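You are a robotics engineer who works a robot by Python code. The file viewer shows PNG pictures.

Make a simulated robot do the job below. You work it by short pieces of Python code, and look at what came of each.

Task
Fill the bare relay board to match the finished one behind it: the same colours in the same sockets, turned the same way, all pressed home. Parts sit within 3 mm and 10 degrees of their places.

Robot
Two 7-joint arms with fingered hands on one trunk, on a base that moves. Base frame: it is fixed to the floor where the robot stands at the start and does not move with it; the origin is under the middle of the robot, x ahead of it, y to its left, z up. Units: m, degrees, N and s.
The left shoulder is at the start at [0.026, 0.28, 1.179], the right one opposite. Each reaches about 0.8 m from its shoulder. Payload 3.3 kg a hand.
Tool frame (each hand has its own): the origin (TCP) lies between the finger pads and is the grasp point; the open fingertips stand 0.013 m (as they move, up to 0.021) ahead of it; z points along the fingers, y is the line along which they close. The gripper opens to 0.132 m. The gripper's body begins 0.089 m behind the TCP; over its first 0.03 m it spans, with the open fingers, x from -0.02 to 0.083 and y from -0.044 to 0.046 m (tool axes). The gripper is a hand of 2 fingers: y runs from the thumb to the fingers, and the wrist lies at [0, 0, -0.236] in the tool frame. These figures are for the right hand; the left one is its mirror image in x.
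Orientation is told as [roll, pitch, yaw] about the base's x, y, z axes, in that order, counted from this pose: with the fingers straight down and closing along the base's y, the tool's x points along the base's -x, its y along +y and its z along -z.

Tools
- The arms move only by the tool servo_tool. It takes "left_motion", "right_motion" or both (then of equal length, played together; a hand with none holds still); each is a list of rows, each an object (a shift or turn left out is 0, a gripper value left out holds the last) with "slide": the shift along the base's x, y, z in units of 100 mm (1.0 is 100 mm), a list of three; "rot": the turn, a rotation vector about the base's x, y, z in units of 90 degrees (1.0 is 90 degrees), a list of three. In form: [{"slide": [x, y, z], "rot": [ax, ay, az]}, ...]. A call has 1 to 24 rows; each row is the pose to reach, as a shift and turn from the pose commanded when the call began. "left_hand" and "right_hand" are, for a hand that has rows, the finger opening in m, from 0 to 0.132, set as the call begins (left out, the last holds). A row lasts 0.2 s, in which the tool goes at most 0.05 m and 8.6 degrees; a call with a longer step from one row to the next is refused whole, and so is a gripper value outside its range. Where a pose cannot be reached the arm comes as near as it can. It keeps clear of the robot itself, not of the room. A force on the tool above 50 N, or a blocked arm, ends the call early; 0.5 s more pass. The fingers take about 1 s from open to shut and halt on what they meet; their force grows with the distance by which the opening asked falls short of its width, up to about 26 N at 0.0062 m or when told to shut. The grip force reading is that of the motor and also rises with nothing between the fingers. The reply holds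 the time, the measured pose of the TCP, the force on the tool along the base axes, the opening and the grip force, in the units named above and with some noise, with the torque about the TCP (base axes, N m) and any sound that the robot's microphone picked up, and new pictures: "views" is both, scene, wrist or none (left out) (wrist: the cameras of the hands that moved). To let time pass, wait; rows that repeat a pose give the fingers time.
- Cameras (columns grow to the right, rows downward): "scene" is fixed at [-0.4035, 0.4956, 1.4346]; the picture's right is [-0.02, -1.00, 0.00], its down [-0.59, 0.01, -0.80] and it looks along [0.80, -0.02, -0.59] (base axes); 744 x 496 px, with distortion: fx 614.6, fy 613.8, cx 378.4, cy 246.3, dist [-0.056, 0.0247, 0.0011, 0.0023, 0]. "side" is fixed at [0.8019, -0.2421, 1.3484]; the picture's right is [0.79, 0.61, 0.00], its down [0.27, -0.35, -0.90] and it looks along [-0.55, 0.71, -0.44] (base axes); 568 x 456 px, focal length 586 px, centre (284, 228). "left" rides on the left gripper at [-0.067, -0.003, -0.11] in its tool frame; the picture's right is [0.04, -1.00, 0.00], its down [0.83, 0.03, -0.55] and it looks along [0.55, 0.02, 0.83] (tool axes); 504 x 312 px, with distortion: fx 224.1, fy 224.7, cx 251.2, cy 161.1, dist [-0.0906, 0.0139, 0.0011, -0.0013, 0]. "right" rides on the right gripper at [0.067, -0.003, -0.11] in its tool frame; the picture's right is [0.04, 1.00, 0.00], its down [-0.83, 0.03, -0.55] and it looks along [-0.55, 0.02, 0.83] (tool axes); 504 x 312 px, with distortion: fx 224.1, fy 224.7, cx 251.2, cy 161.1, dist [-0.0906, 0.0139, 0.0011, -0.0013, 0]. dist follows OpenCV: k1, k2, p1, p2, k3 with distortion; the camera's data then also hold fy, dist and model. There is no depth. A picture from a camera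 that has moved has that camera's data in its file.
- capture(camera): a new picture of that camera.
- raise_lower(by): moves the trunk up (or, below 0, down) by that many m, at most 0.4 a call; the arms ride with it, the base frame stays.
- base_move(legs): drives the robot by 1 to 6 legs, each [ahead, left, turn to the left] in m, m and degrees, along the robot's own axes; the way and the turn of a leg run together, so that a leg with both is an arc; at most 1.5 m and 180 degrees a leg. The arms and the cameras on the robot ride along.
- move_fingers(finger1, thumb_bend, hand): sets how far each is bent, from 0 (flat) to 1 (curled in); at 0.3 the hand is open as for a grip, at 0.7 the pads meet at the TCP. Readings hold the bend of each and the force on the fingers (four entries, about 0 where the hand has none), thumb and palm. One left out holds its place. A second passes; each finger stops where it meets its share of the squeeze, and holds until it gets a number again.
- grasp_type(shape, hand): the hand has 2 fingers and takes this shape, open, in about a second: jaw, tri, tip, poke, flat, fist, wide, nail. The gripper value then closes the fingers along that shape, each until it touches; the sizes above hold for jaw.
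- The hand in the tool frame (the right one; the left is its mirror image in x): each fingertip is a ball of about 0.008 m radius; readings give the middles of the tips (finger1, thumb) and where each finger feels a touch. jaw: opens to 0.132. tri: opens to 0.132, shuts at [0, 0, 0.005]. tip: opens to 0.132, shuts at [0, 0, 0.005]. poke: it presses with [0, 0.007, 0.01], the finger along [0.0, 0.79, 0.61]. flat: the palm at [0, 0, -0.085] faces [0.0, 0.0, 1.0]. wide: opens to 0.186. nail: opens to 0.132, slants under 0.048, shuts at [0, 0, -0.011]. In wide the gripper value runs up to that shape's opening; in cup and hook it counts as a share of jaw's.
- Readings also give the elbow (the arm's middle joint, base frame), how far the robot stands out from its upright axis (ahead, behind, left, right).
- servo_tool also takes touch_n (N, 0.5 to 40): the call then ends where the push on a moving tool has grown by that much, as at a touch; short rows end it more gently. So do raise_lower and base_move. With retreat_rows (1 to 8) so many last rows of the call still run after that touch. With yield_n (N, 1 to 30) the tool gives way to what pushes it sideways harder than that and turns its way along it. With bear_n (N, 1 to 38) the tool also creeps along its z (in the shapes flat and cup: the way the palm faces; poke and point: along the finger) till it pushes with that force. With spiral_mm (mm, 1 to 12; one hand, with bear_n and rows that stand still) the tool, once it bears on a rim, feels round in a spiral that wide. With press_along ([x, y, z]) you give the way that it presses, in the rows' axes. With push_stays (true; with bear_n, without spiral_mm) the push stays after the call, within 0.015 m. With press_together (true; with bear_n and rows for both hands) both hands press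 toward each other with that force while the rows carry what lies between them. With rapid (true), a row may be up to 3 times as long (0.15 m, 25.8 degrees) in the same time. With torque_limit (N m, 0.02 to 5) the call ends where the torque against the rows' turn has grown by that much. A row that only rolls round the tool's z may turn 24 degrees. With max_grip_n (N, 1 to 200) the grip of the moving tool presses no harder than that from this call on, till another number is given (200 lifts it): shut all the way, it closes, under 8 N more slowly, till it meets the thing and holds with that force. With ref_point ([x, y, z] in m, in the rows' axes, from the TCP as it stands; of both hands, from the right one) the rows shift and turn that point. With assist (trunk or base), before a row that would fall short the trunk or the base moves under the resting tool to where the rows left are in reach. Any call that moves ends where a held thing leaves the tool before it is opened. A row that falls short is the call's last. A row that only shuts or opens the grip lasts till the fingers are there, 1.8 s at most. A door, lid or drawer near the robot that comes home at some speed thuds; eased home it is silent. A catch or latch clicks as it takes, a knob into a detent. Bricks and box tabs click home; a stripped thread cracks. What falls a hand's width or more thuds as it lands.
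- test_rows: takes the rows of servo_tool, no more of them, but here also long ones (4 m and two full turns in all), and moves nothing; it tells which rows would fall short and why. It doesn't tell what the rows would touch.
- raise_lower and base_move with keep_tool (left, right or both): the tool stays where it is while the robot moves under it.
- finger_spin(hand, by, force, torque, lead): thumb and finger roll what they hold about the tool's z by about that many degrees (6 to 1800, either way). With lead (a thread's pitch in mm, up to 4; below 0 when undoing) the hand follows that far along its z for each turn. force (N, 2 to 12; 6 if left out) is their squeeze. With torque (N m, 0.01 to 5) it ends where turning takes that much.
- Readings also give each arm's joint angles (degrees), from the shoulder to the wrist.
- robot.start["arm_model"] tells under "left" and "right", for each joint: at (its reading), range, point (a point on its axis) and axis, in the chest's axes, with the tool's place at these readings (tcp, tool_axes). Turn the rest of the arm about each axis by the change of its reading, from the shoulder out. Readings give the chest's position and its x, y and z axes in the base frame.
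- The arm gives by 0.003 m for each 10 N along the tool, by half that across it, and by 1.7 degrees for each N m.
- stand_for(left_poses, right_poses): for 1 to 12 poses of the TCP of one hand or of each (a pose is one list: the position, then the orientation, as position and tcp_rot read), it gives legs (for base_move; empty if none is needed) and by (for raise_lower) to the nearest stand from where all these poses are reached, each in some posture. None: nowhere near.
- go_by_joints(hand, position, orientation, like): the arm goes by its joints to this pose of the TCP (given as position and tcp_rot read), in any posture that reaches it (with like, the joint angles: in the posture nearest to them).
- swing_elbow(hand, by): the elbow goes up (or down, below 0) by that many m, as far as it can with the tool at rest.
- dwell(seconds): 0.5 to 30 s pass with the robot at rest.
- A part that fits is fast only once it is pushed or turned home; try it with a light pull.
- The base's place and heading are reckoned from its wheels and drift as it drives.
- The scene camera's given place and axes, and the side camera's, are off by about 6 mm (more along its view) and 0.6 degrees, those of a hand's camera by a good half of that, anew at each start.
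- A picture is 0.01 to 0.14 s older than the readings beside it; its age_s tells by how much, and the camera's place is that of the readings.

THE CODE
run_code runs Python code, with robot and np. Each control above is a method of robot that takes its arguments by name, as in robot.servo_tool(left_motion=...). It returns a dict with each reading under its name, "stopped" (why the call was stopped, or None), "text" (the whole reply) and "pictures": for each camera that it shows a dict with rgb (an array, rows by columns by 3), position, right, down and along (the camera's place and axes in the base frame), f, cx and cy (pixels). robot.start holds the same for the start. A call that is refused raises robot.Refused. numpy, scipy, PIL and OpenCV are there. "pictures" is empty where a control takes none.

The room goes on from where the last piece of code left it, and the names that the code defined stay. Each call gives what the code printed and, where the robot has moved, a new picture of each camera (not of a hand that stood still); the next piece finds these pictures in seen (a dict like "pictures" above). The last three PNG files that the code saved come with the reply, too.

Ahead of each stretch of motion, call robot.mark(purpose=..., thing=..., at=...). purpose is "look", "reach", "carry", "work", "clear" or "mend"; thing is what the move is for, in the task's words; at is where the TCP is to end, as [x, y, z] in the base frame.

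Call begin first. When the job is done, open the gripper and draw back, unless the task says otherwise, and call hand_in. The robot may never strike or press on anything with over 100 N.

Request:
begin()

```text
The code runs in /workdir/runs/start0.
time: 0.0
left_position: [0.2869, 0.3766, 1.0506]
left_tcp_rot: [-0.2, 0.2, 0.1]
left_ft_force: [0.0, -0.1, -0.3]
left_wrist_torque: [0.0, -0.03, 0.02]
left_opening: 0.1321
left_finger_force: 0.1
left_shape: jaw
left_bend: [0.3, 0.3]
left_finger forces: [0.1, 0.0, 0.0, 0.1, 0.0, 0.0]
left_fingertips: [[0.0004, 0.0745, 0.0045], [-0.0005, -0.0754, 0.0046]]
left_joint angles: [-8.8, 136.2, 25.7, 127.0, -65.0, 40.1, -118.5]
left_elbow: [0.0921, 0.4723, 1.3875]
right_position: [0.2834, 0.0277, 0.9863]
right_tcp_rot: [-0.1, 0.0, 0.0]
right_ft_force: [0.0, 0.3, 0.1]
right_wrist_torque: [-0.01, 0.04, 0.02]
right_opening: 0.1319
right_finger_force: 0.1
right_shape: jaw
right_bend: [0.3, 0.3]
right_finger forces: [0.1, 0.0, 0.1, 0.0, 0.0, 0.0]
right_fingertips: [[0.0, 0.0747, 0.0052], [0.0, -0.0739, 0.0044]]
right_joint angles: [118.8, -14.0, -91.1, 91.9, -80.9, 25.8, 107.8]
right_elbow: [0.273, -0.184, 1.3025]
trunk travel left (down, up): [-0.46, 0.301]
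robot x, y, heading: [-0.0012, -0.0013, -0.1]
stands out: [0.379, 0.28, 0.55, 0.341]
chest position: [0.0093, 0.0037, 1.1783]
chest axes: [[0.9995, -0.0001, -0.0331], [0.0, 1.0, -0.002], [0.0331, 0.002, 0.9995]]
at 0 s; pictures: scene, right, left, side
```

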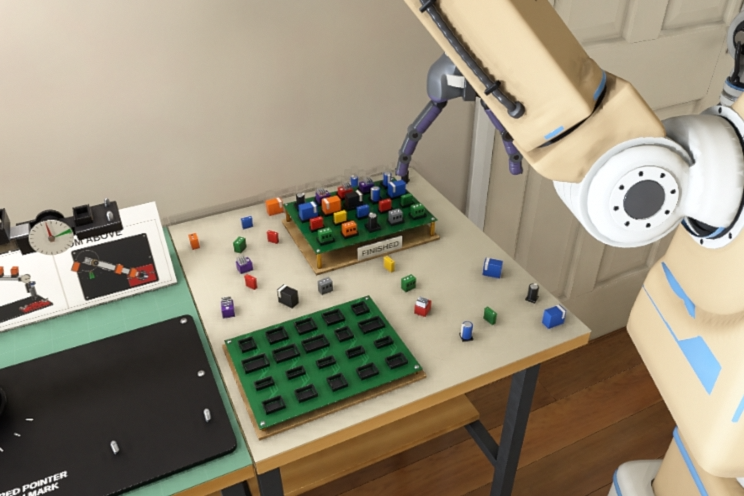

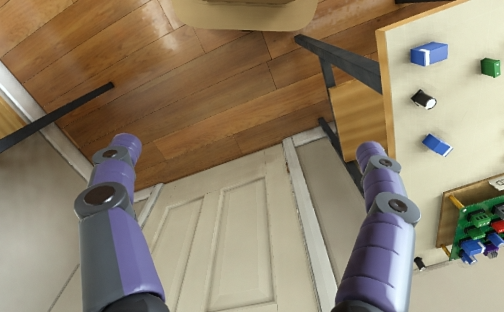

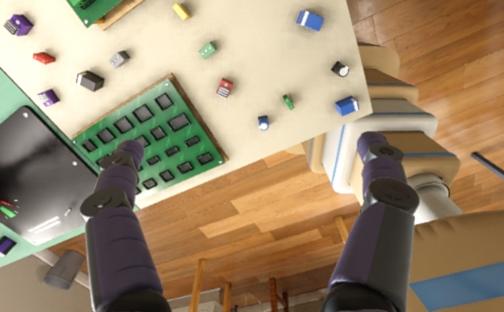

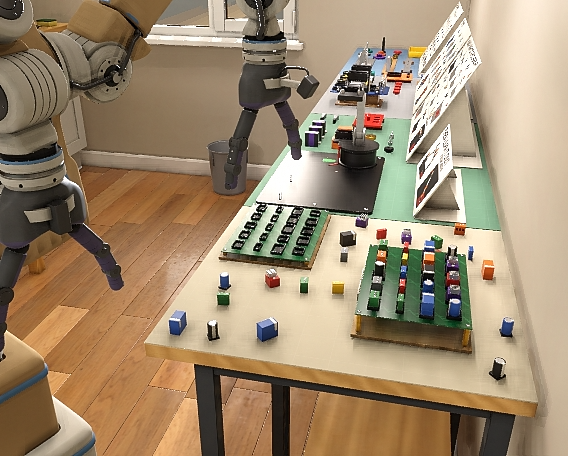

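```python
import cv2, numpy as np
from PIL import Image
S=robot.start
print(S.keys())
for k,p in S['pictures'].items():
    print(k,{a:(b if a!='rgb' else b.shape) for a,b in p.items()})
print(S['arm_model'])
def crop(p,x0,y0,x1,y1,s,name):
    im=p['rgb'] if isinstance(p,dict) else p
    c=im[y0:y1,x0:x1]
    c=cv2.resize(c,None,fx=s,fy=s,interpolation=cv2.INTER_CUBIC)
    Image.fromarray(c).save(name)
P=S['pictures']
crop(P['scene'],160,150,600,450,3.5,'a.png')
crop(P['side'],140,190,560,420,3.5,'b.png')
crop(P['left'],0,0,400,230,3.5,'c.png')
```

```text
dict_keys(['stopped', 'text', 'time', 'left_position', 'left_tcp_rot', 'left_ft_force', 'left_wrist_torque', 'left_opening', 'left_finger_force', 'left_shape', 'left_bend', 'left_finger forces', 'left_fingertips', 'left_joint angles', 'left_elbow', 'right_position', 'right_tcp_rot', 'right_ft_force', 'right_wrist_torque', 'right_opening', 'right_finger_force', 'right_shape', 'right_bend', 'right_finger forces', 'right_fingertips', 'right_joint angles', 'right_elbow', 'trunk travel left (down, up)', 'robot x, y, heading', 'stands out', 'chest position', 'chest axes', 'pictures', 'arm_model'])
scene {'position': array([-0.4035,  0.4956,  1.4346]), 'right': array([-0.0233, -0.9997,  0.    ]), 'down': array([-0.5938,  0.0138, -0.8045]), 'along': array([ 0.8043, -0.0188, -0.5939]), 'f': 614.6, 'cx': 378.4, 'cy': 246.3, 'fy': 613.8, 'dist': array([-0.056 ,  0.0247,  0.0011,  0.0023,  0.    ]), 'model': 'radial', 'age_s': 0.022, 'rgb': (496, 744, 3)}
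right {'position': array([0.2159, 0.0239, 1.0958]), 'right': array([-0.0409,  0.9992, -0.0012]), 'down': array([0.8333, 0.0348, 0.5516]), 'along': array([ 0.5512,  0.0216, -0.8341]), 'f': 224.1, 'cx': 251.2, 'cy': 161.1, 'fy': 224.7, 'dist': array([-0.0906,  0.0139,  0.0011, -0.0013,  0.    ]), 'model': 'radial', 'age_s': 0.05, 'rgb': (312, 504, 3)}
left {'position': array([0.3542, 0.3721, 1.1614]), 'right': array([-0.0403, -0.9992,  0.0022]), 'down': array([-0.8321,  0.0348,  0.5535]), 'along': array([-0.5532,  0.0204, -0.8328]), 'f': 224.1, 'cx': 251.2, 'cy': 161.1, 'fy': 224.7, 'dist': array([-0.0906,  0.0139,  0.0011, -0.0013,  0.    ]), 'model': 'radial', 'age_s': 0.034, 'rgb': (312, 504, 3)}
side {'position': array([ 0.8019, -0.2421,  1.3484]), 'right': array([0.792 , 0.6106, 0.    ]), 'down': array([ 0.2699, -0.35  , -0.897 ]), 'along': array([-0.5477,  0.7104, -0.442 ]), 'f': 586.0, 'cx': 284.0, 'cy': 228.0, 'age_s': 0.047, 'rgb': (456, 568, 3)}
{'left': {'at': [-8.81, 136.24, 25.66, 126.96, -64.96, 40.06, -118.48], 'range': [[-66.0, 170.0], [-23.0, 147.0], [-147.0, 147.0], [2.0, 144.0], [-84.0, 84.0], [-115.0, 115.0], [-172.0, 172.0]], 'point': [[0.0165, 0.2118, 0.0013], [0.0165, 0.2778, 0.0014], [0.026, 0.3381, 0.0639], [0.0747, 0.4699, 0.2143], [0.2283, 0.3485, 0.1734], [0.2702, 0.3704, 0.1207], [0.2721, 0.3706, 0.0657]], 'axis': [[0.0001, -1.0, -0.002], [0.9886, 0.0004, -0.1504], [-0.1085, -0.6902, -0.7155], [0.3344, 0.6524, -0.6801], [-0.6496, -0.3633, -0.6679], [-0.4771, 0.8787, -0.014], [-0.035, -0.0031, 0.9994]], 'slides': [False, False, False, False, False, False, False], 'tcp': [0.2784, 0.3712, -0.1155], 'tool_axes': [[-0.9994, -0.0005, -0.035], [-0.0006, 1.0, 0.0031], [0.035, 0.0031, -0.9994]]}, 'right': {'at': [118.8, -14.04, -91.09, 91.89, -80.92, 25.79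, 107.76], 'range': [[-66.0, 170.0], [-23.0, 147.0], [-147.0, 147.0], [2.0, 144.0], [-84.0, 84.0], [-115.0, 115.0], [-172.0, 172.0]], 'point': [[0.0166, -0.2166, 0.0004], [0.0166, -0.2826, 0.0003], [0.0907, -0.2615, 0.0414], [0.258, -0.1848, 0.1335], [0.2361, 0.0134, 0.1175], [0.2676, 0.023, 0.0548], [0.2696, 0.0231, -0.0001]], 'axis': [[0.0001, -1.0, -0.002], [0.4843, 0.0018, -0.8749], [0.8488, 0.2416, 0.4703], [-0.4882, 0.0167, 0.8726], [0.8416, 0.2736, 0.4657], [-0.3051, 0.9523, -0.0081], [0.0351, 0.0028, -0.9994]], 'slides': [False, False, False, False, False, False, False], 'tcp': [0.2759, 0.0236, -0.1814], 'tool_axes': [[-0.9994, -0.0002, -0.0351], [-0.0003, 1.0, 0.0027], [0.0351, 0.0028, -0.9994]]}}
at 0 s; pictures: a.png, b.png, c.png
```

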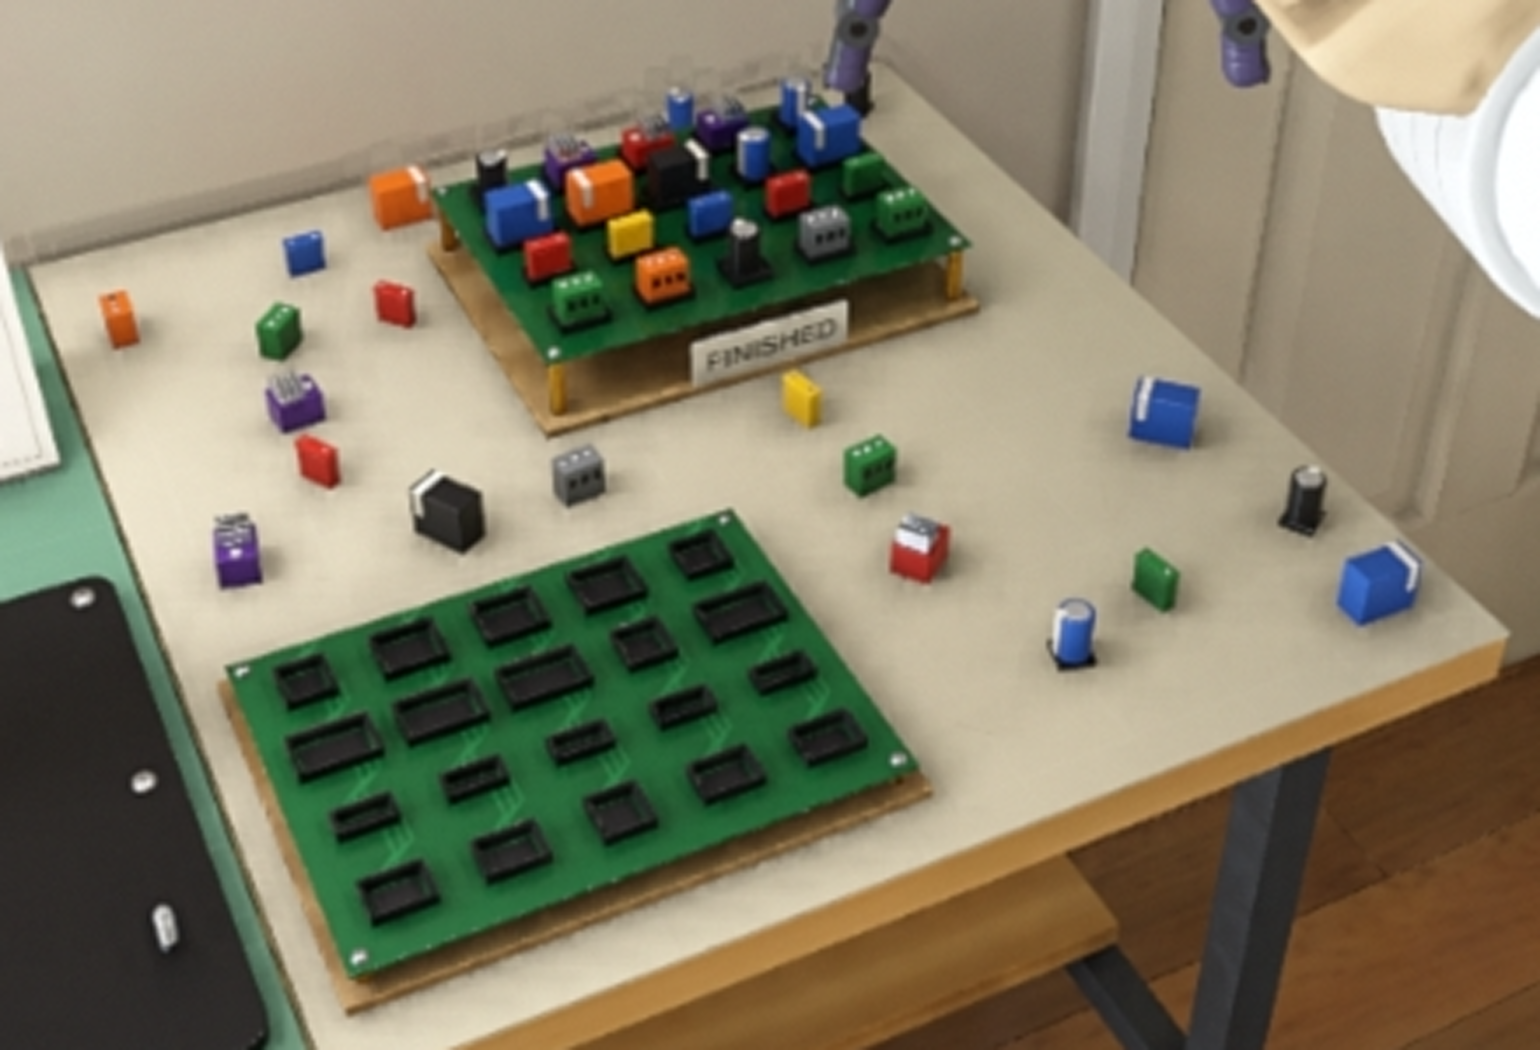

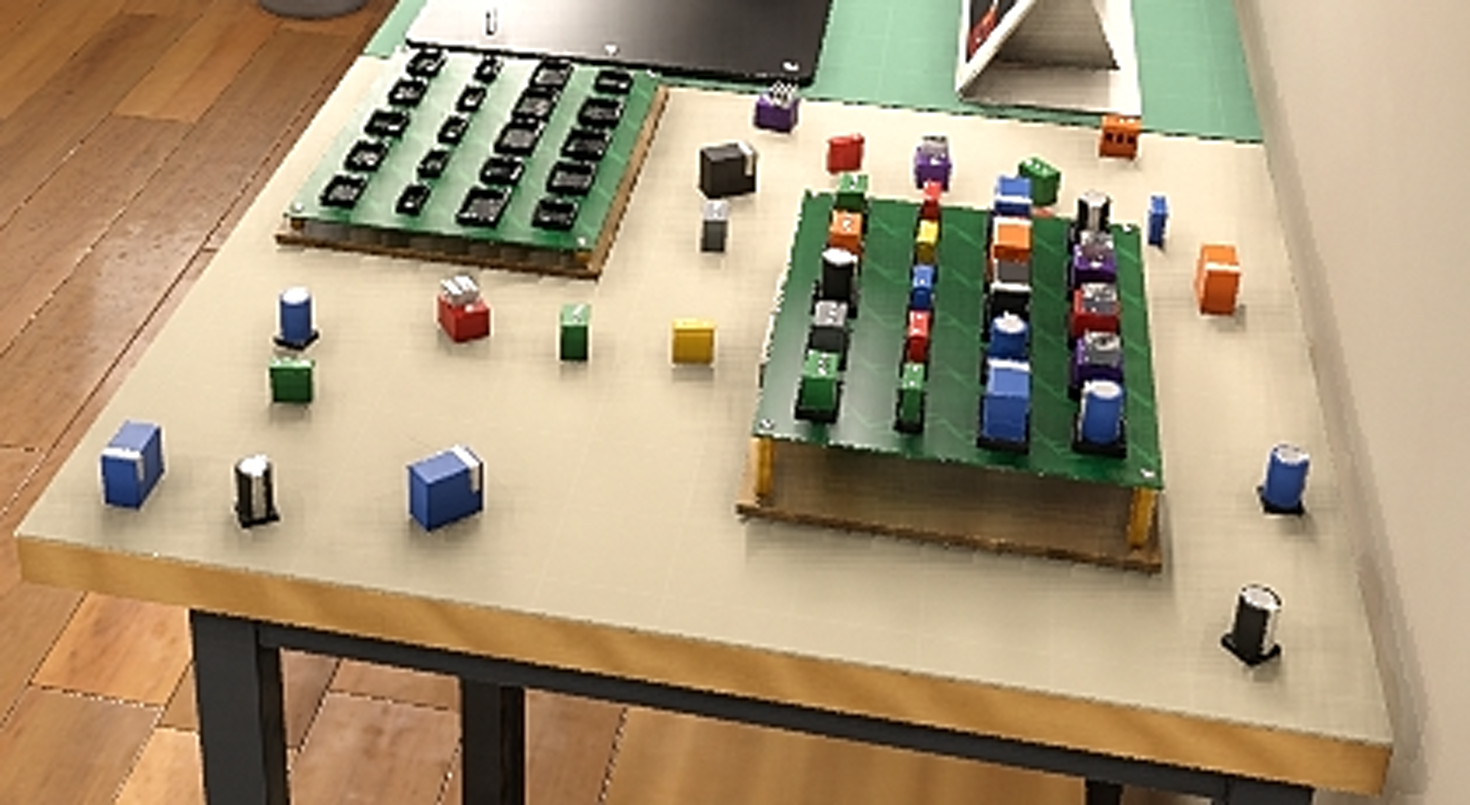

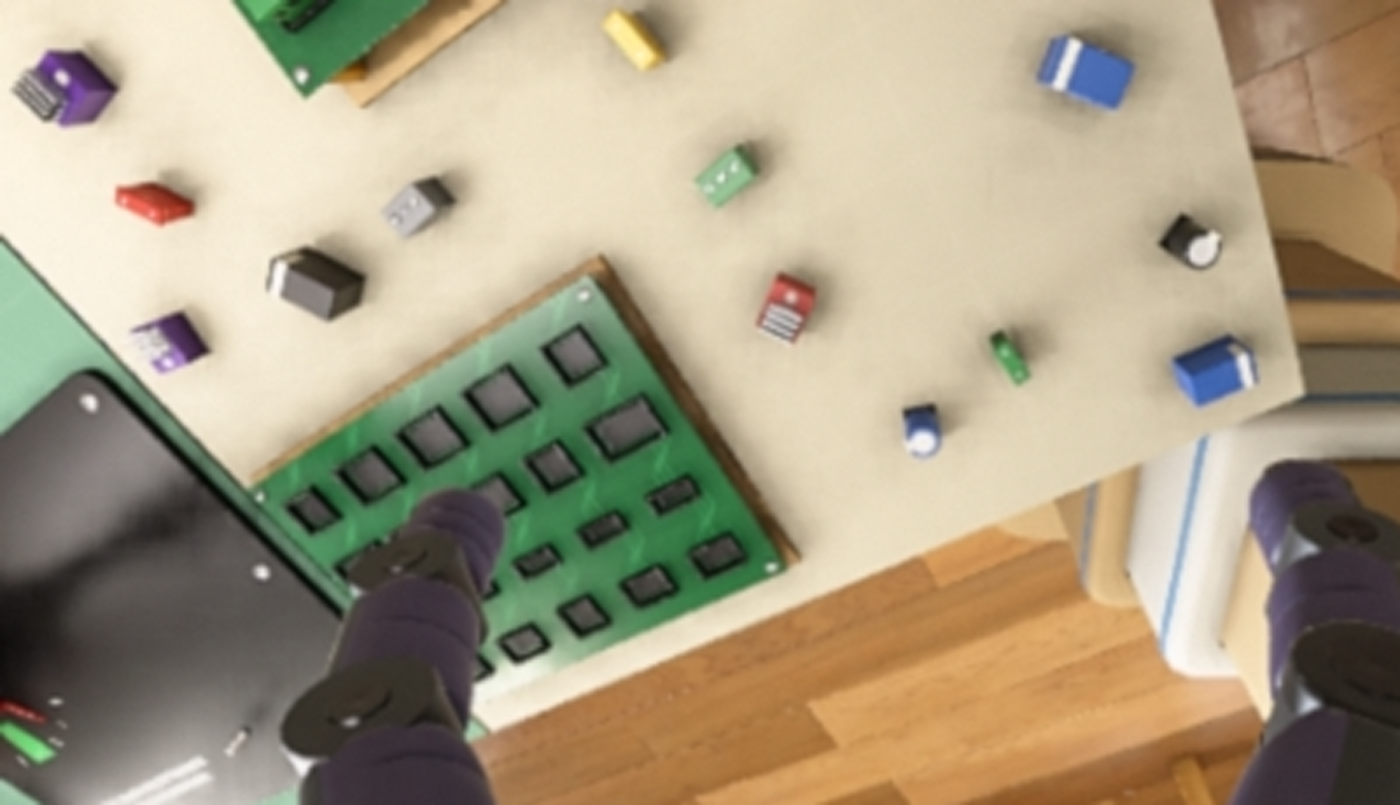

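```python
import pickle, time
def avgcap(cam,n=8):
    acc=None;ps=[]
    for i in range(n):
        r=robot.capture(camera=cam)
        p=r['pictures'][cam] if 'pictures' in r else r
        ps.append(p)
    q=dict(ps[0])
    q['f32']=np.mean([p['rgb'].astype(np.float32) for p in ps],0)
    q['rgb']=np.clip(q['f32']+.5,0,255).astype(np.uint8)
    for k in ['position','right','down','along']:
        q[k]=np.mean([p[k] for p in ps],0)
    q['pstd']=np.std([p['position'] for p in ps],0)
    return q
t0=time.time()
r=robot.capture(camera='scene'); print(r.keys(), r['text'])
A0={c:avgcap(c,8) for c in ['scene','side','left','right']}
print(time.time()-t0)
for c in A0: print(c,A0[c]['position'],A0[c]['pstd'])
crop(A0['scene'],260,160,450,280,8,'a.png')
crop(A0['side'],340,210,530,390,7,'b.png')
crop(A0['scene'],210,280,440,445,6,'c.png')
```

```text
dict_keys(['stopped', 'text', 'taken', 'pictures']) taken
13.713112831115723
scene [-0.4035  0.4956  1.4346] [5.55111512e-17 0.00000000e+00 2.22044605e-16]
side [ 0.8019 -0.2421  1.3484] [0. 0. 0.]
left [0.3542 0.3721 1.1614] [0.00000000e+00 5.55111512e-17 2.22044605e-16]
right [0.2159 0.0239 1.0958] [0.00000000e+00 0.00000000e+00 2.22044605e-16]
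at 0 s; pictures: a.png, b.png, c.png
```

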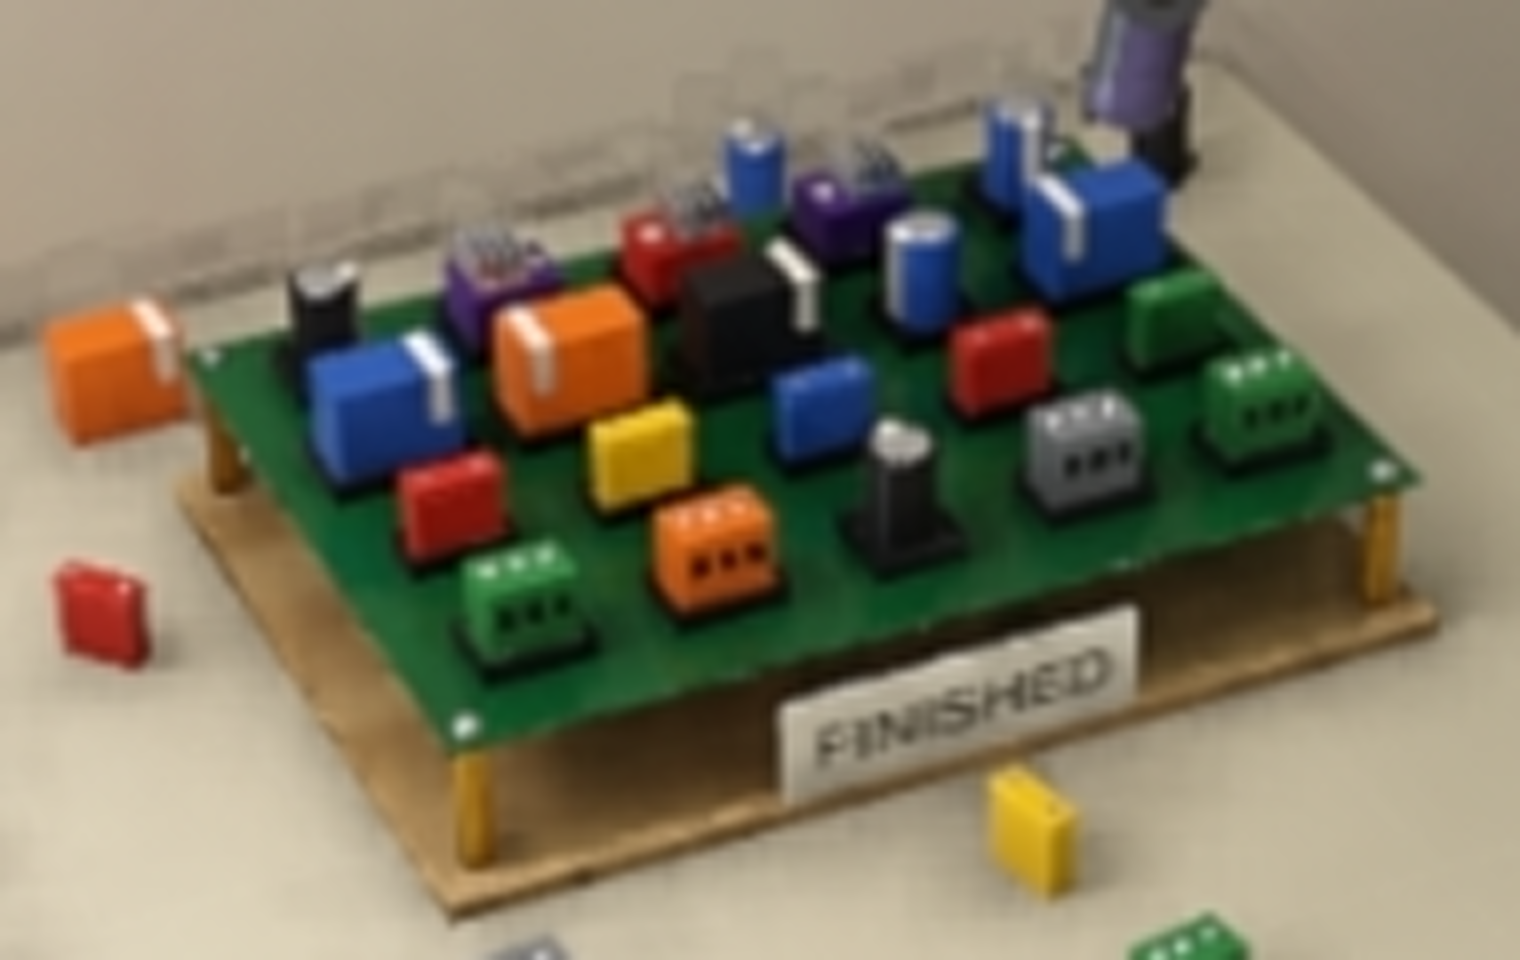

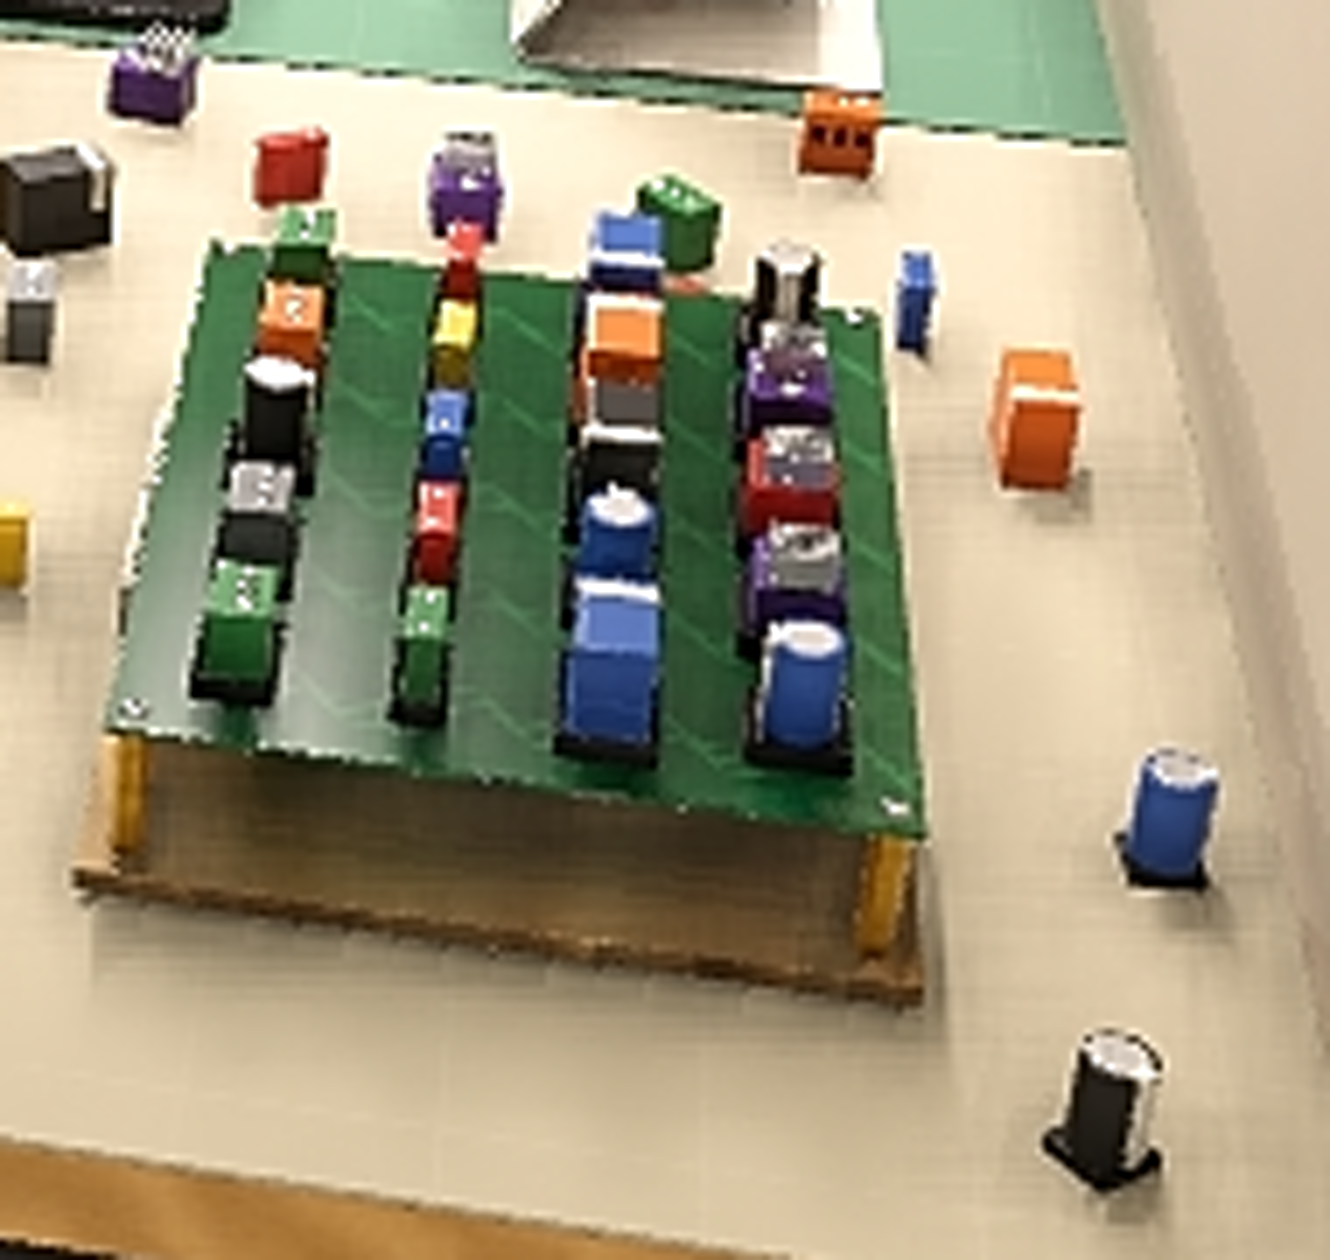

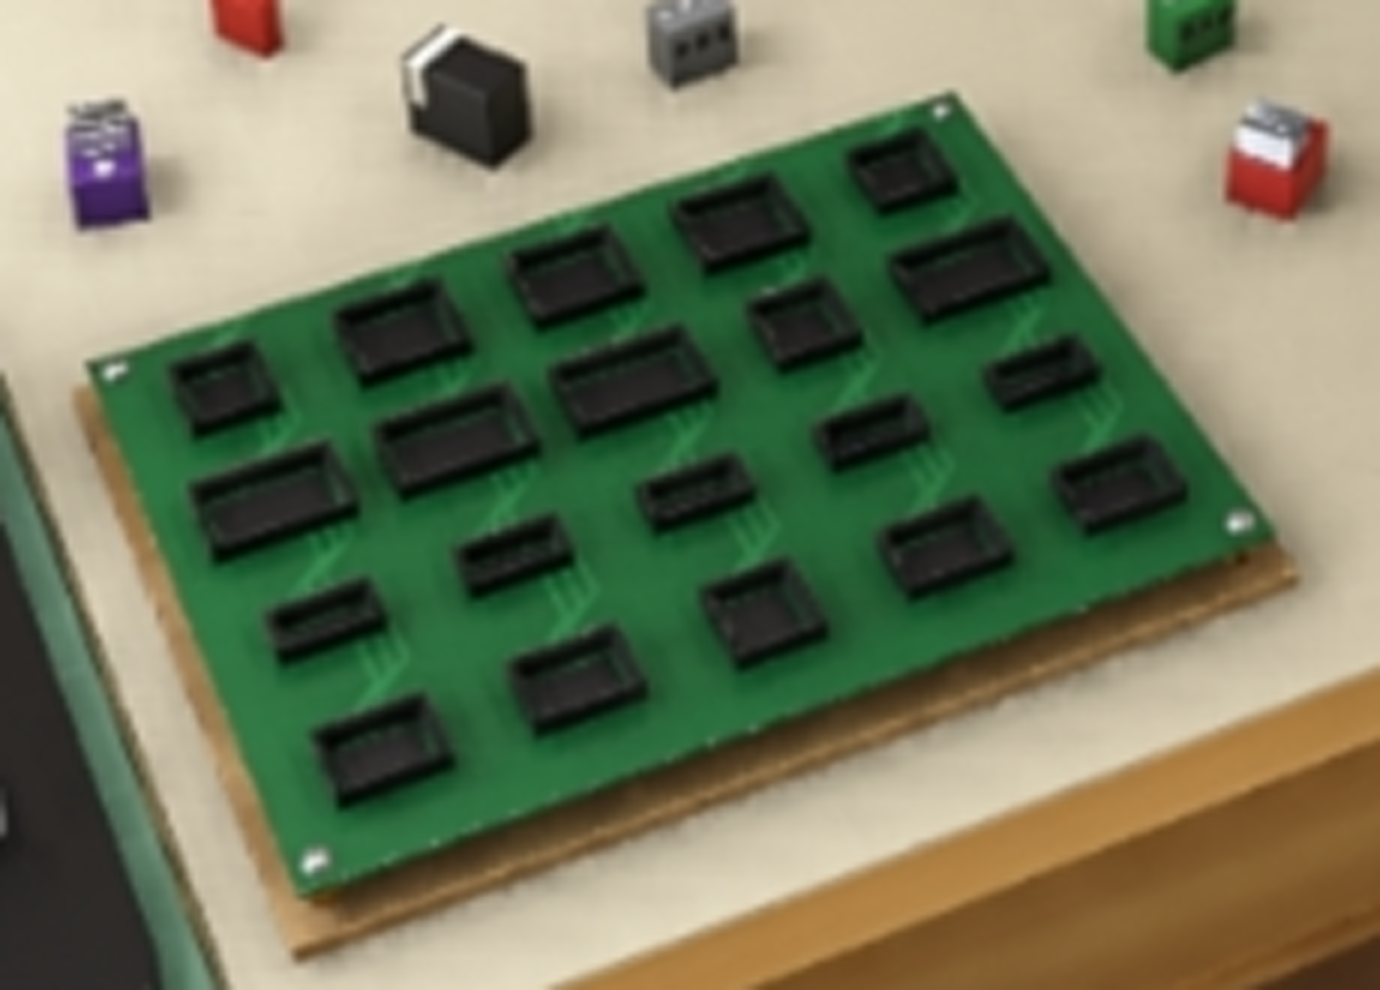

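```python
from scipy.spatial.transform import Rotation as Rot
from scipy.optimize import least_squares
def camR(p):
    R=np.array([p['right'],p['down'],p['along']],float)
    U,_,Vt=np.linalg.svd(R); return U@Vt
def Kd(p):
    K=np.array([[p['f'],0,p['cx']],[0,p.get('fy',p['f']),p['cy']],[0,0,1.]])
    return K,np.array(p.get('dist',np.zeros(5)),float)
# pixel coordinates: continuous, pixel i spans i..i+1
def proj(p,X):
    X=np.atleast_2d(X).astype(float)
    c=(X-p['position'])@camR(p).T
    x=c[:,0]/c[:,2];y=c[:,1]/c[:,2]
    K,d=Kd(p); r2=x*x+y*y
    g=1+d[0]*r2+d[1]*r2*r2+d[4]*r2**3
    xd=x*g+2*d[2]*x*y+d[3]*(r2+2*x*x); yd=y*g+d[2]*(r2+2*y*y)+2*d[3]*x*y
    return np.c_[K[0,0]*xd+K[0,2],K[1,1]*yd+K[1,2]]
def ray(p,uv):
    uv=np.atleast_2d(uv).astype(float);K,d=Kd(p)
    n=cv2.undistortPointsIter(uv.reshape(-1,1,2),K,d,None,None,(cv2.TERM_CRITERIA_COUNT|cv2.TERM_CRITERIA_EPS,50,1e-10)).reshape(-1,2)
    v=np.c_[n,np.ones(len(n))]@camR(p); return v/np.linalg.norm(v,axis=1,keepdims=True)
def onz(p,uv,z):
    v=ray(p,uv); t=(z-p['position'][2])/v[:,2]; return p['position']+v*t[:,None]
def tri(obs):
    A=np.zeros((3,3));b=np.zeros(3)
    for p,uv in obs:
        v=ray(p,uv)[0];M=np.eye(3)-np.outer(v,v);A+=M;b+=M@p['position']
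    X=np.linalg.solve(A,b)
    return X,[np.round(proj(p,X)[0]-uv,1) for p,uv in obs]
def cc(x0,y0,s): return lambda u,v: np.array([x0+(u+.5)/s,y0+(v+.5)/s])
sa=cc(260,160,8); sb=cc(340,210,7); sc=cc(210,280,6)
s1=cc(160,150,3.5); s2=cc(140,190,3.5); s3=cc(0,0,3.5)
sn,sd,lf,rt=A0['scene'],A0['side'],A0['left'],A0['right']
np.set_printoptions(precision=4,suppress=True,linewidth=170)
pts={'bBL':[(sn,sc(115,371)),(sd,s2(652,72)),(lf,s3(260,496))],
'bBR':[(sn,sc(940,110)),(sd,s2(583,241)),(lf,s3(585,295))],
'bFR':[(sn,sc(1240,522)),(sd,s2(298,207)),(lf,s3(772,567))],
'fFL':[(sn,sa(465,725)),(sd,sb(228,249)),(lf,s3(301,75))],
'fFR':[(sn,sa(1383,470)),(sd,sb(132,708))],
'fBR':[(sn,sa(1053,150)),(sd,sb(894,805))],
'fBL':[(sn,sa(209,356)),(sd,sb(854,316))],
'tFR':[(sn,s1(1507,633)),(sd,s2(17,534)),(lf,s3(1303,395))]}
for k,o in pts.items(): print(k,*tri(o))
crop(A0['side'],205,195,345,280,10,'a.png')
crop(A0['left'],60,60,240,210,8,'b.png')
crop(A0['right'],370,0,504,290,5,'c.png')
```

```text
bBL [0.1929 0.6855 0.8391] [array([-0.9, -1.7]), array([-2. ,  1.8]), array([-2.1,  0. ])]
bBR [0.2778 0.4975 0.8387] [array([-0.4, -1.1]), array([-2.1,  1.1]), array([-1.9, -0.7])]
bFR [0.1411 0.4346 0.8402] [array([-0.9, -1.6]), array([-1.8,  1. ]), array([-1.1, -0. ])]
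fFL [0.3663 0.5726 0.8615] [array([-0.6, -1.1]), array([-2.1,  1.7]), array([-2.6, -1. ])]
fFR [0.4524 0.3861 0.861 ] [array([-1.2, -1.2]), array([-1.6,  1.2])]
fBR [0.5908 0.45   0.8599] [array([-1.2, -1.6]), array([-2. ,  1.8])]
fBL [0.5053 0.6374 0.8609] [array([-1.2, -1.8]), array([-1.5,  1.7])]
tFR [0.2173 0.1801 0.8224] [array([-0.4, -0.6]), array([-2. , -0.4]), array([-1. , -1.1])]
at 0 s; pictures: a.png, b.png, c.png
```

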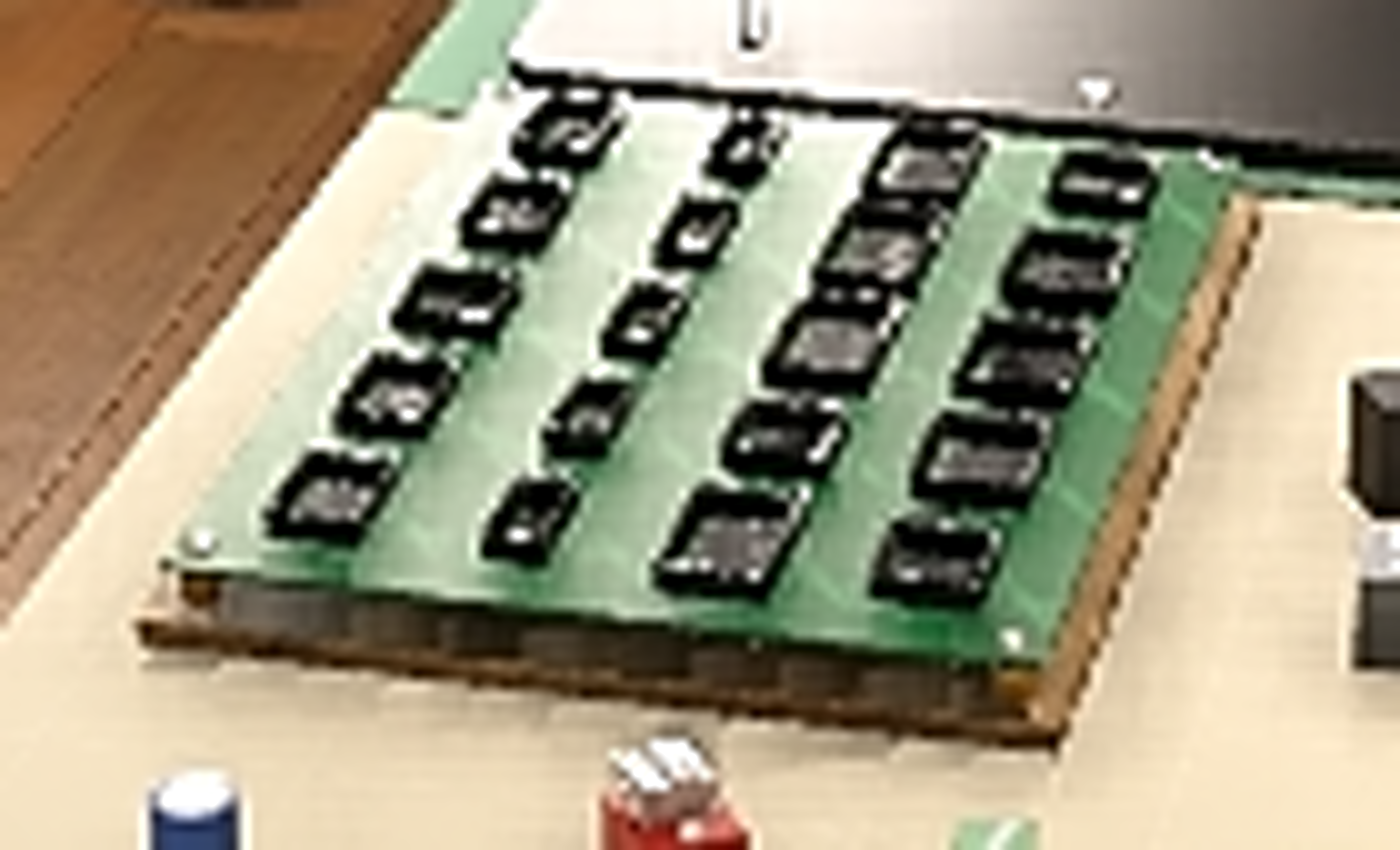

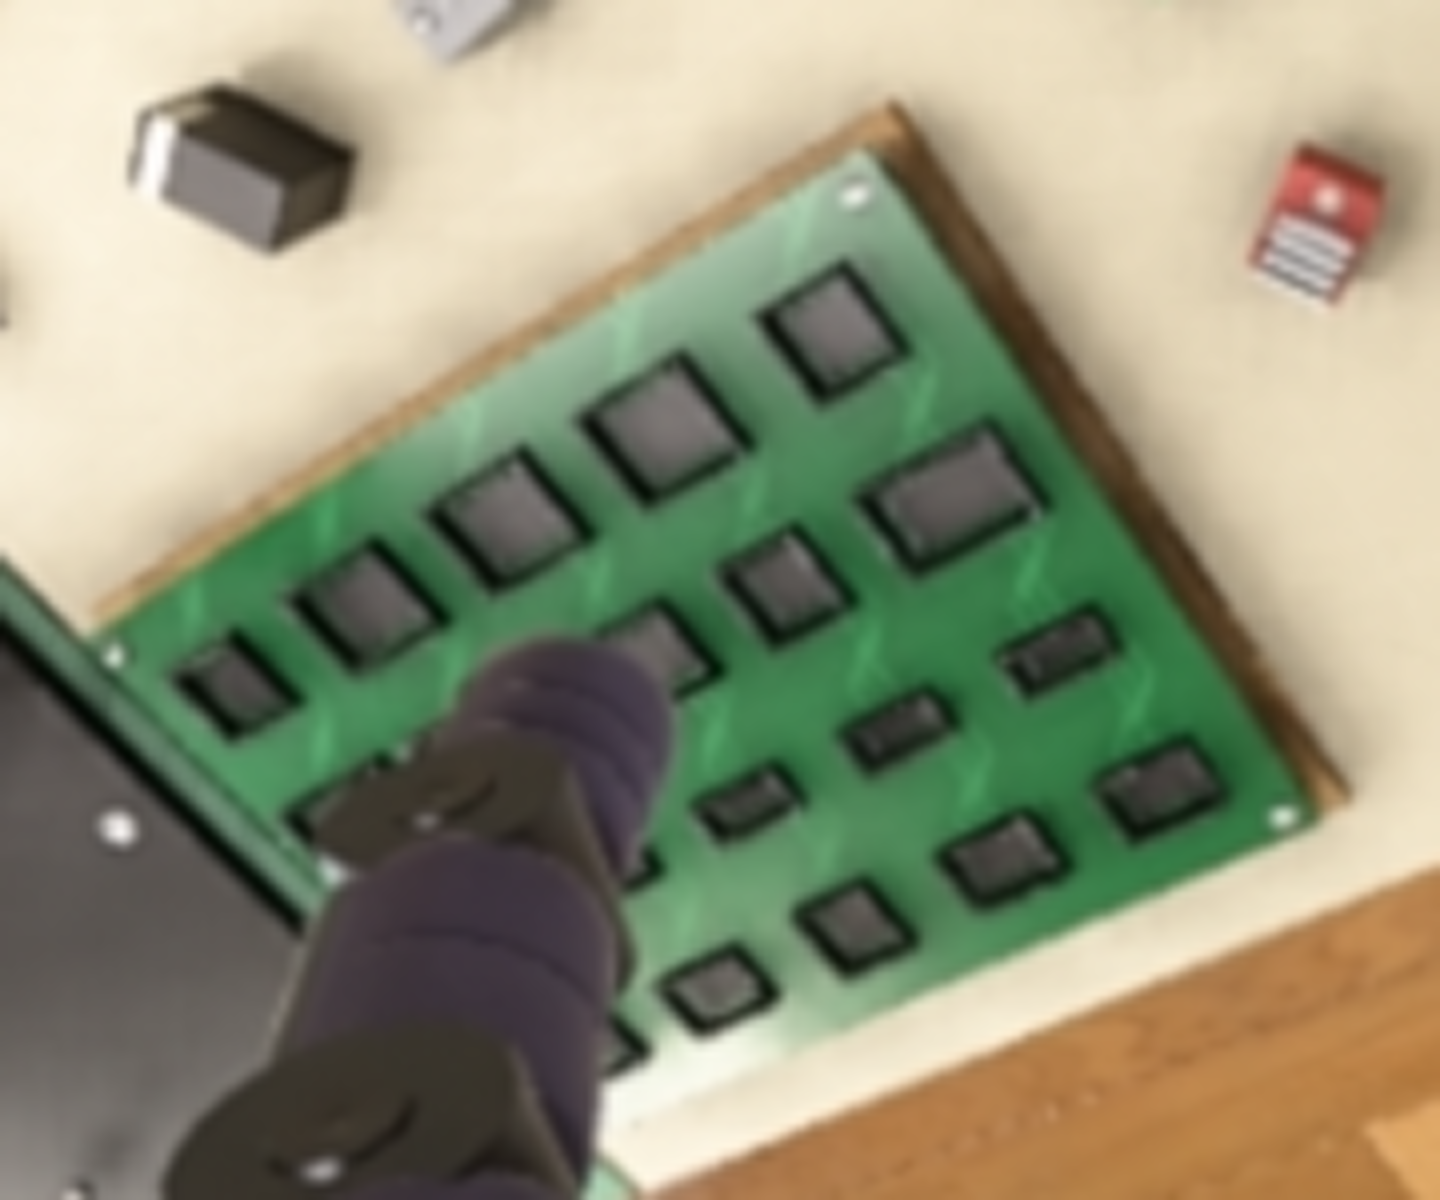

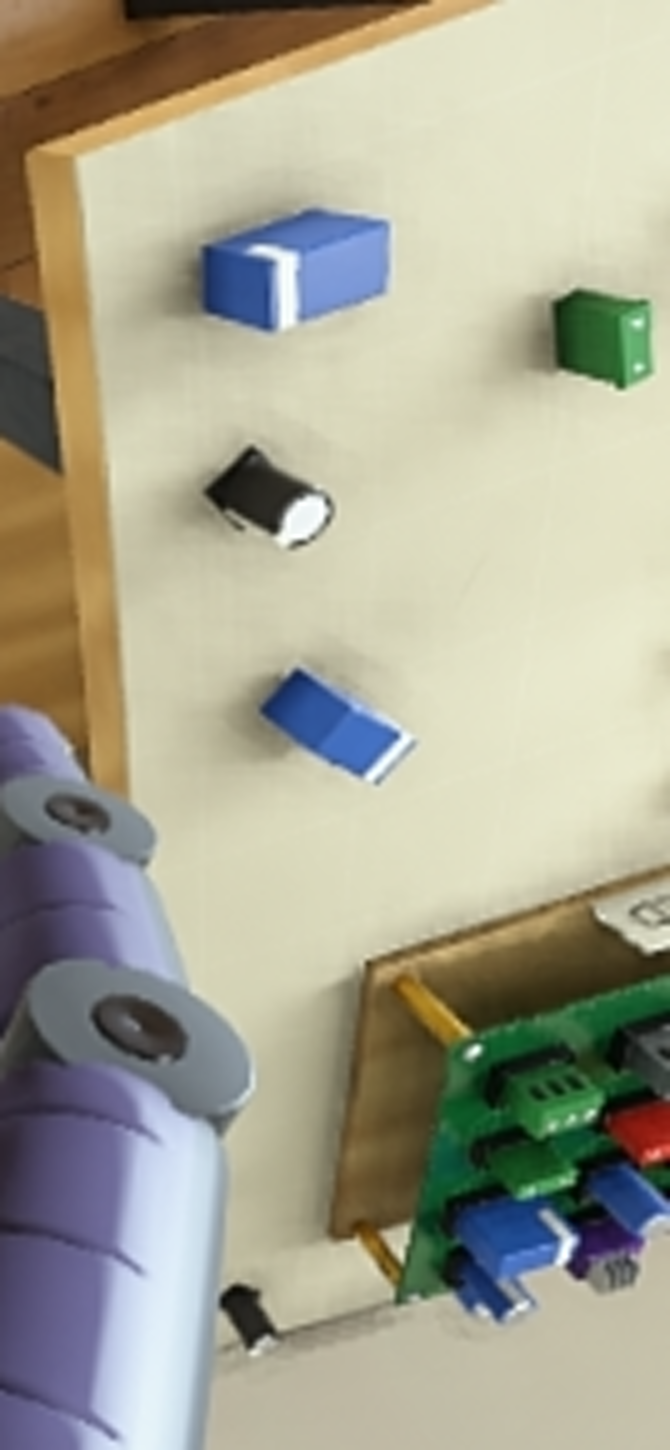

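```python
import os; print(os.cpu_count())
def blob(p,uv,r=2.6):
    im=(p['f32'] if 'f32' in p else p['rgb'].astype(np.float32))
    g=im[...,0]*.5+im[...,2]*.5
    uv=np.array(uv,float)
    for it in range(4):
        x0,y0=int(uv[0]-r-2),int(uv[1]-r-2);n=int(2*r+6)
        sub=g[y0:y0+n,x0:x0+n];yy,xx=np.mgrid[y0:y0+n,x0:x0+n]+.5
        d=np.hypot(xx-uv[0],yy-uv[1])
        bg=np.median(sub[(d>r-.5)&(d<r+1)])
        w=np.clip(sub-bg-10,0,None)*np.clip(r+.5-d,0,1)
        uv=np.array([(w*xx).sum(),(w*yy).sum()])/w.sum()
    return uv
sd2=cc(205,195,10); lf2=cc(60,60,8); rt2=cc(370,0,5)
scr={'bBL':[('scene',sc(115,371)),('side',sd2(1211,158)),('left',lf2(114,657))],
'bBR':[('scene',sc(940,110)),('side',sd2(1012,637)),('left',lf2(854,194))],
'bFR':[('scene',sc(1240,522)),('side',sd2(200,540)),('left',lf2(1282,817))],
'bFL':[('scene',sc(315,861))],
'fFL':[('scene',sa(465,725)),('left',s3(301,75))],
'fFR':[('scene',sa(1383,470)),('side',sb(132,708)),('right',rt2(472,1051))],
'fBR':[('scene',sa(1053,150)),('side',sb(894,805))],
'fBL':[('scene',sa(209,356)),('side',sb(854,316))]}
for k,o in scr.items():
    for c,uv in o: print(k,c,uv.round(2),(blob(A0[c],uv)-uv).round(2))
oth={'tFR':[('scene',s1(1507,633)),('side',s2(17,534)),('left',s3(1303,395)),('right',rt2(76,155))],
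'wBR':[('side',sd2(1060,730)),('left',lf2(893,100))],
'wFR':[('scene',sc(1298,572)),('side',sd2(135,622)),('left',lf2(1352,795))],
'vFR':[('scene',sa(1440,612)),('side',sb(73,872)),('right',rt2(368,963))],
}
def adj(p,d):
    q=dict(p);R=camR(p)@Rot.from_rotvec(d[3:]).as_matrix().T
    q['position']=p['position']+d[:3];q['right'],q['down'],q['along']=R;return q
cams=['scene','side','left','right']
def boardpts(b,W,D):
    x,y,z,th=b;u=np.array([np.sin(th),-np.cos(th),0]);v=np.array([np.cos(th),np.sin(th),0]);c=np.array([x,y,z])
    return {'BL':c-u*W/2+v*D/2,'BR':c+u*W/2+v*D/2,'FR':c+u*W/2-v*D/2,'FL':c-u*W/2-v*D/2}
x0=np.r_[np.zeros(24),.167,.56,.84,.43,.478,.511,.861,.43,.206,.152,np.concatenate([tri([(A0[c],uv) for c,uv in o])[0] for o in oth.values()])]
def res(x):
    C={c:adj(A0[c],x[6*i:6*i+6]) for i,c in enumerate(cams)}
    B={'b':boardpts(x[24:28],*x[32:34]),'f':boardpts(x[28:32],*x[32:34])};r=[]
    for k,o in scr.items():
        for c,uv in o: r+=list((proj(C[c],B[k[0]][k[1:]])[0]-uv)/.3)
    for i,(k,o) in enumerate(oth.items()):
        for c,uv in o: r+=list((proj(C[c],x[34+3*i:37+3*i])[0]-uv)/.5)
    for i,c in enumerate(cams):
        s=1 if i<2 else .55
        r+=list(x[6*i:6*i+3]/(.004*s))+list(x[6*i+3:6*i+6]/(np.radians(.4)*s))
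    return np.array(r)
o=least_squares(res,x0,x_scale=1e-3);x=o.x
print(o.fun.round(1));print(x[:24].reshape(4,6)*[1e3,1e3,1e3,57.3,57.3,57.3]);print(x[24:34],np.degrees(x[[27,31]]),x[34:].reshape(-1,3))
C0={c:adj(A0[c],x[6*i:6*i+6]) for i,c in enumerate(cams)}
xBA=x.copy()
```

```text
2
bBL scene [229.25 341.92] [-0.33 -0.46]
bBL side [326.15 210.85] [-0.05  0.26]
bBL left [ 74.31 142.19] [-0.02 -0.23]
bBR scene [366.75 298.42] [-0.97 -2.99]
bBR side [306.25 258.75] [0.12 0.25]
bBR left [166.81  84.31] [0.07 0.16]
bFR scene [416.75 367.08] [-0.24 -0.03]
bFR side [225.05 249.05] [0.29 0.19]
bFR left [220.31 162.19] [0.44 0.6 ]
bFL scene [262.58 423.58] [-0.22 -0.04]
fFL scene [318.19 250.69] [-0.09  0.12]
fFL left [86.14 21.57] [-0.07  0.24]
fFR scene [432.94 218.81] [ 0.32 -0.28]
fFR side [358.93 311.21] [0.1  0.57]
fFR right [464.5 210.3] [0.22 0.07]
fBR scene [391.69 178.81] [-2.65 -0.75]
fBR side [467.79 325.07] [0.32 0.4 ]
fBL scene [286.19 204.56] [-0.84 -3.19]
fBL side [462.07 255.21] [-0.14 -1.11]
[-0.3 -0.5 -0.1  0.  -0.3 -0.4  0.3 -0.3  1.2 -0.5  0.6  0.4 -0.9  0.1 -0.1  0.6  0.5  0.7  0.6  0.7 -0.1  0.2 -0.2 -0.  -0.6 -0.4  0.9 -0.1 -0.5 -0.8  0.3 -0.8 -0.6
  0.5  0.4  0.1 -0.5 -0.6  0.1  0.1 -1.1 -0.4 -0.3 -1.7  0.5 -0.1 -0.3  0.  -0.2 -0.2  0.4 -0.   0.7  0.6 -0.3  0.8  0.1  1.3 -0.3  0.3  0.4  1.6 -1.3  0.  -0.6 -0.1
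 -1.1 -0.3 -0.7 -0.2 -0.5 -0.3 -0.2  0.4  0.8 -0.7  0.5  0.6 -0.2  1.1  0.3  0.8  0.1  0.1  0.1 -0.8]
[[-5.3366  0.0171 -2.4083 -0.0401 -0.4217 -0.1149]
 [-2.8149 -0.7077 -1.8369 -0.1322 -0.0947  0.1429]
 [ 1.7662 -1.4785  1.1211  0.1402 -0.0462  0.2398]
 [ 0.6996  1.6874  0.1631  0.0294  0.0292 -0.1762]]
[0.1661 0.5577 0.8384 0.4283 0.478  0.5075 0.8618 0.4306 0.2069 0.1512] [24.5375 24.6707] [[0.2187 0.176  0.8207]
 [0.2918 0.4886 0.8271]
 [0.1369 0.4187 0.826 ]
 [0.4484 0.3679 0.8262]]
at 0 s; pictures: none, as the robot has not moved
```

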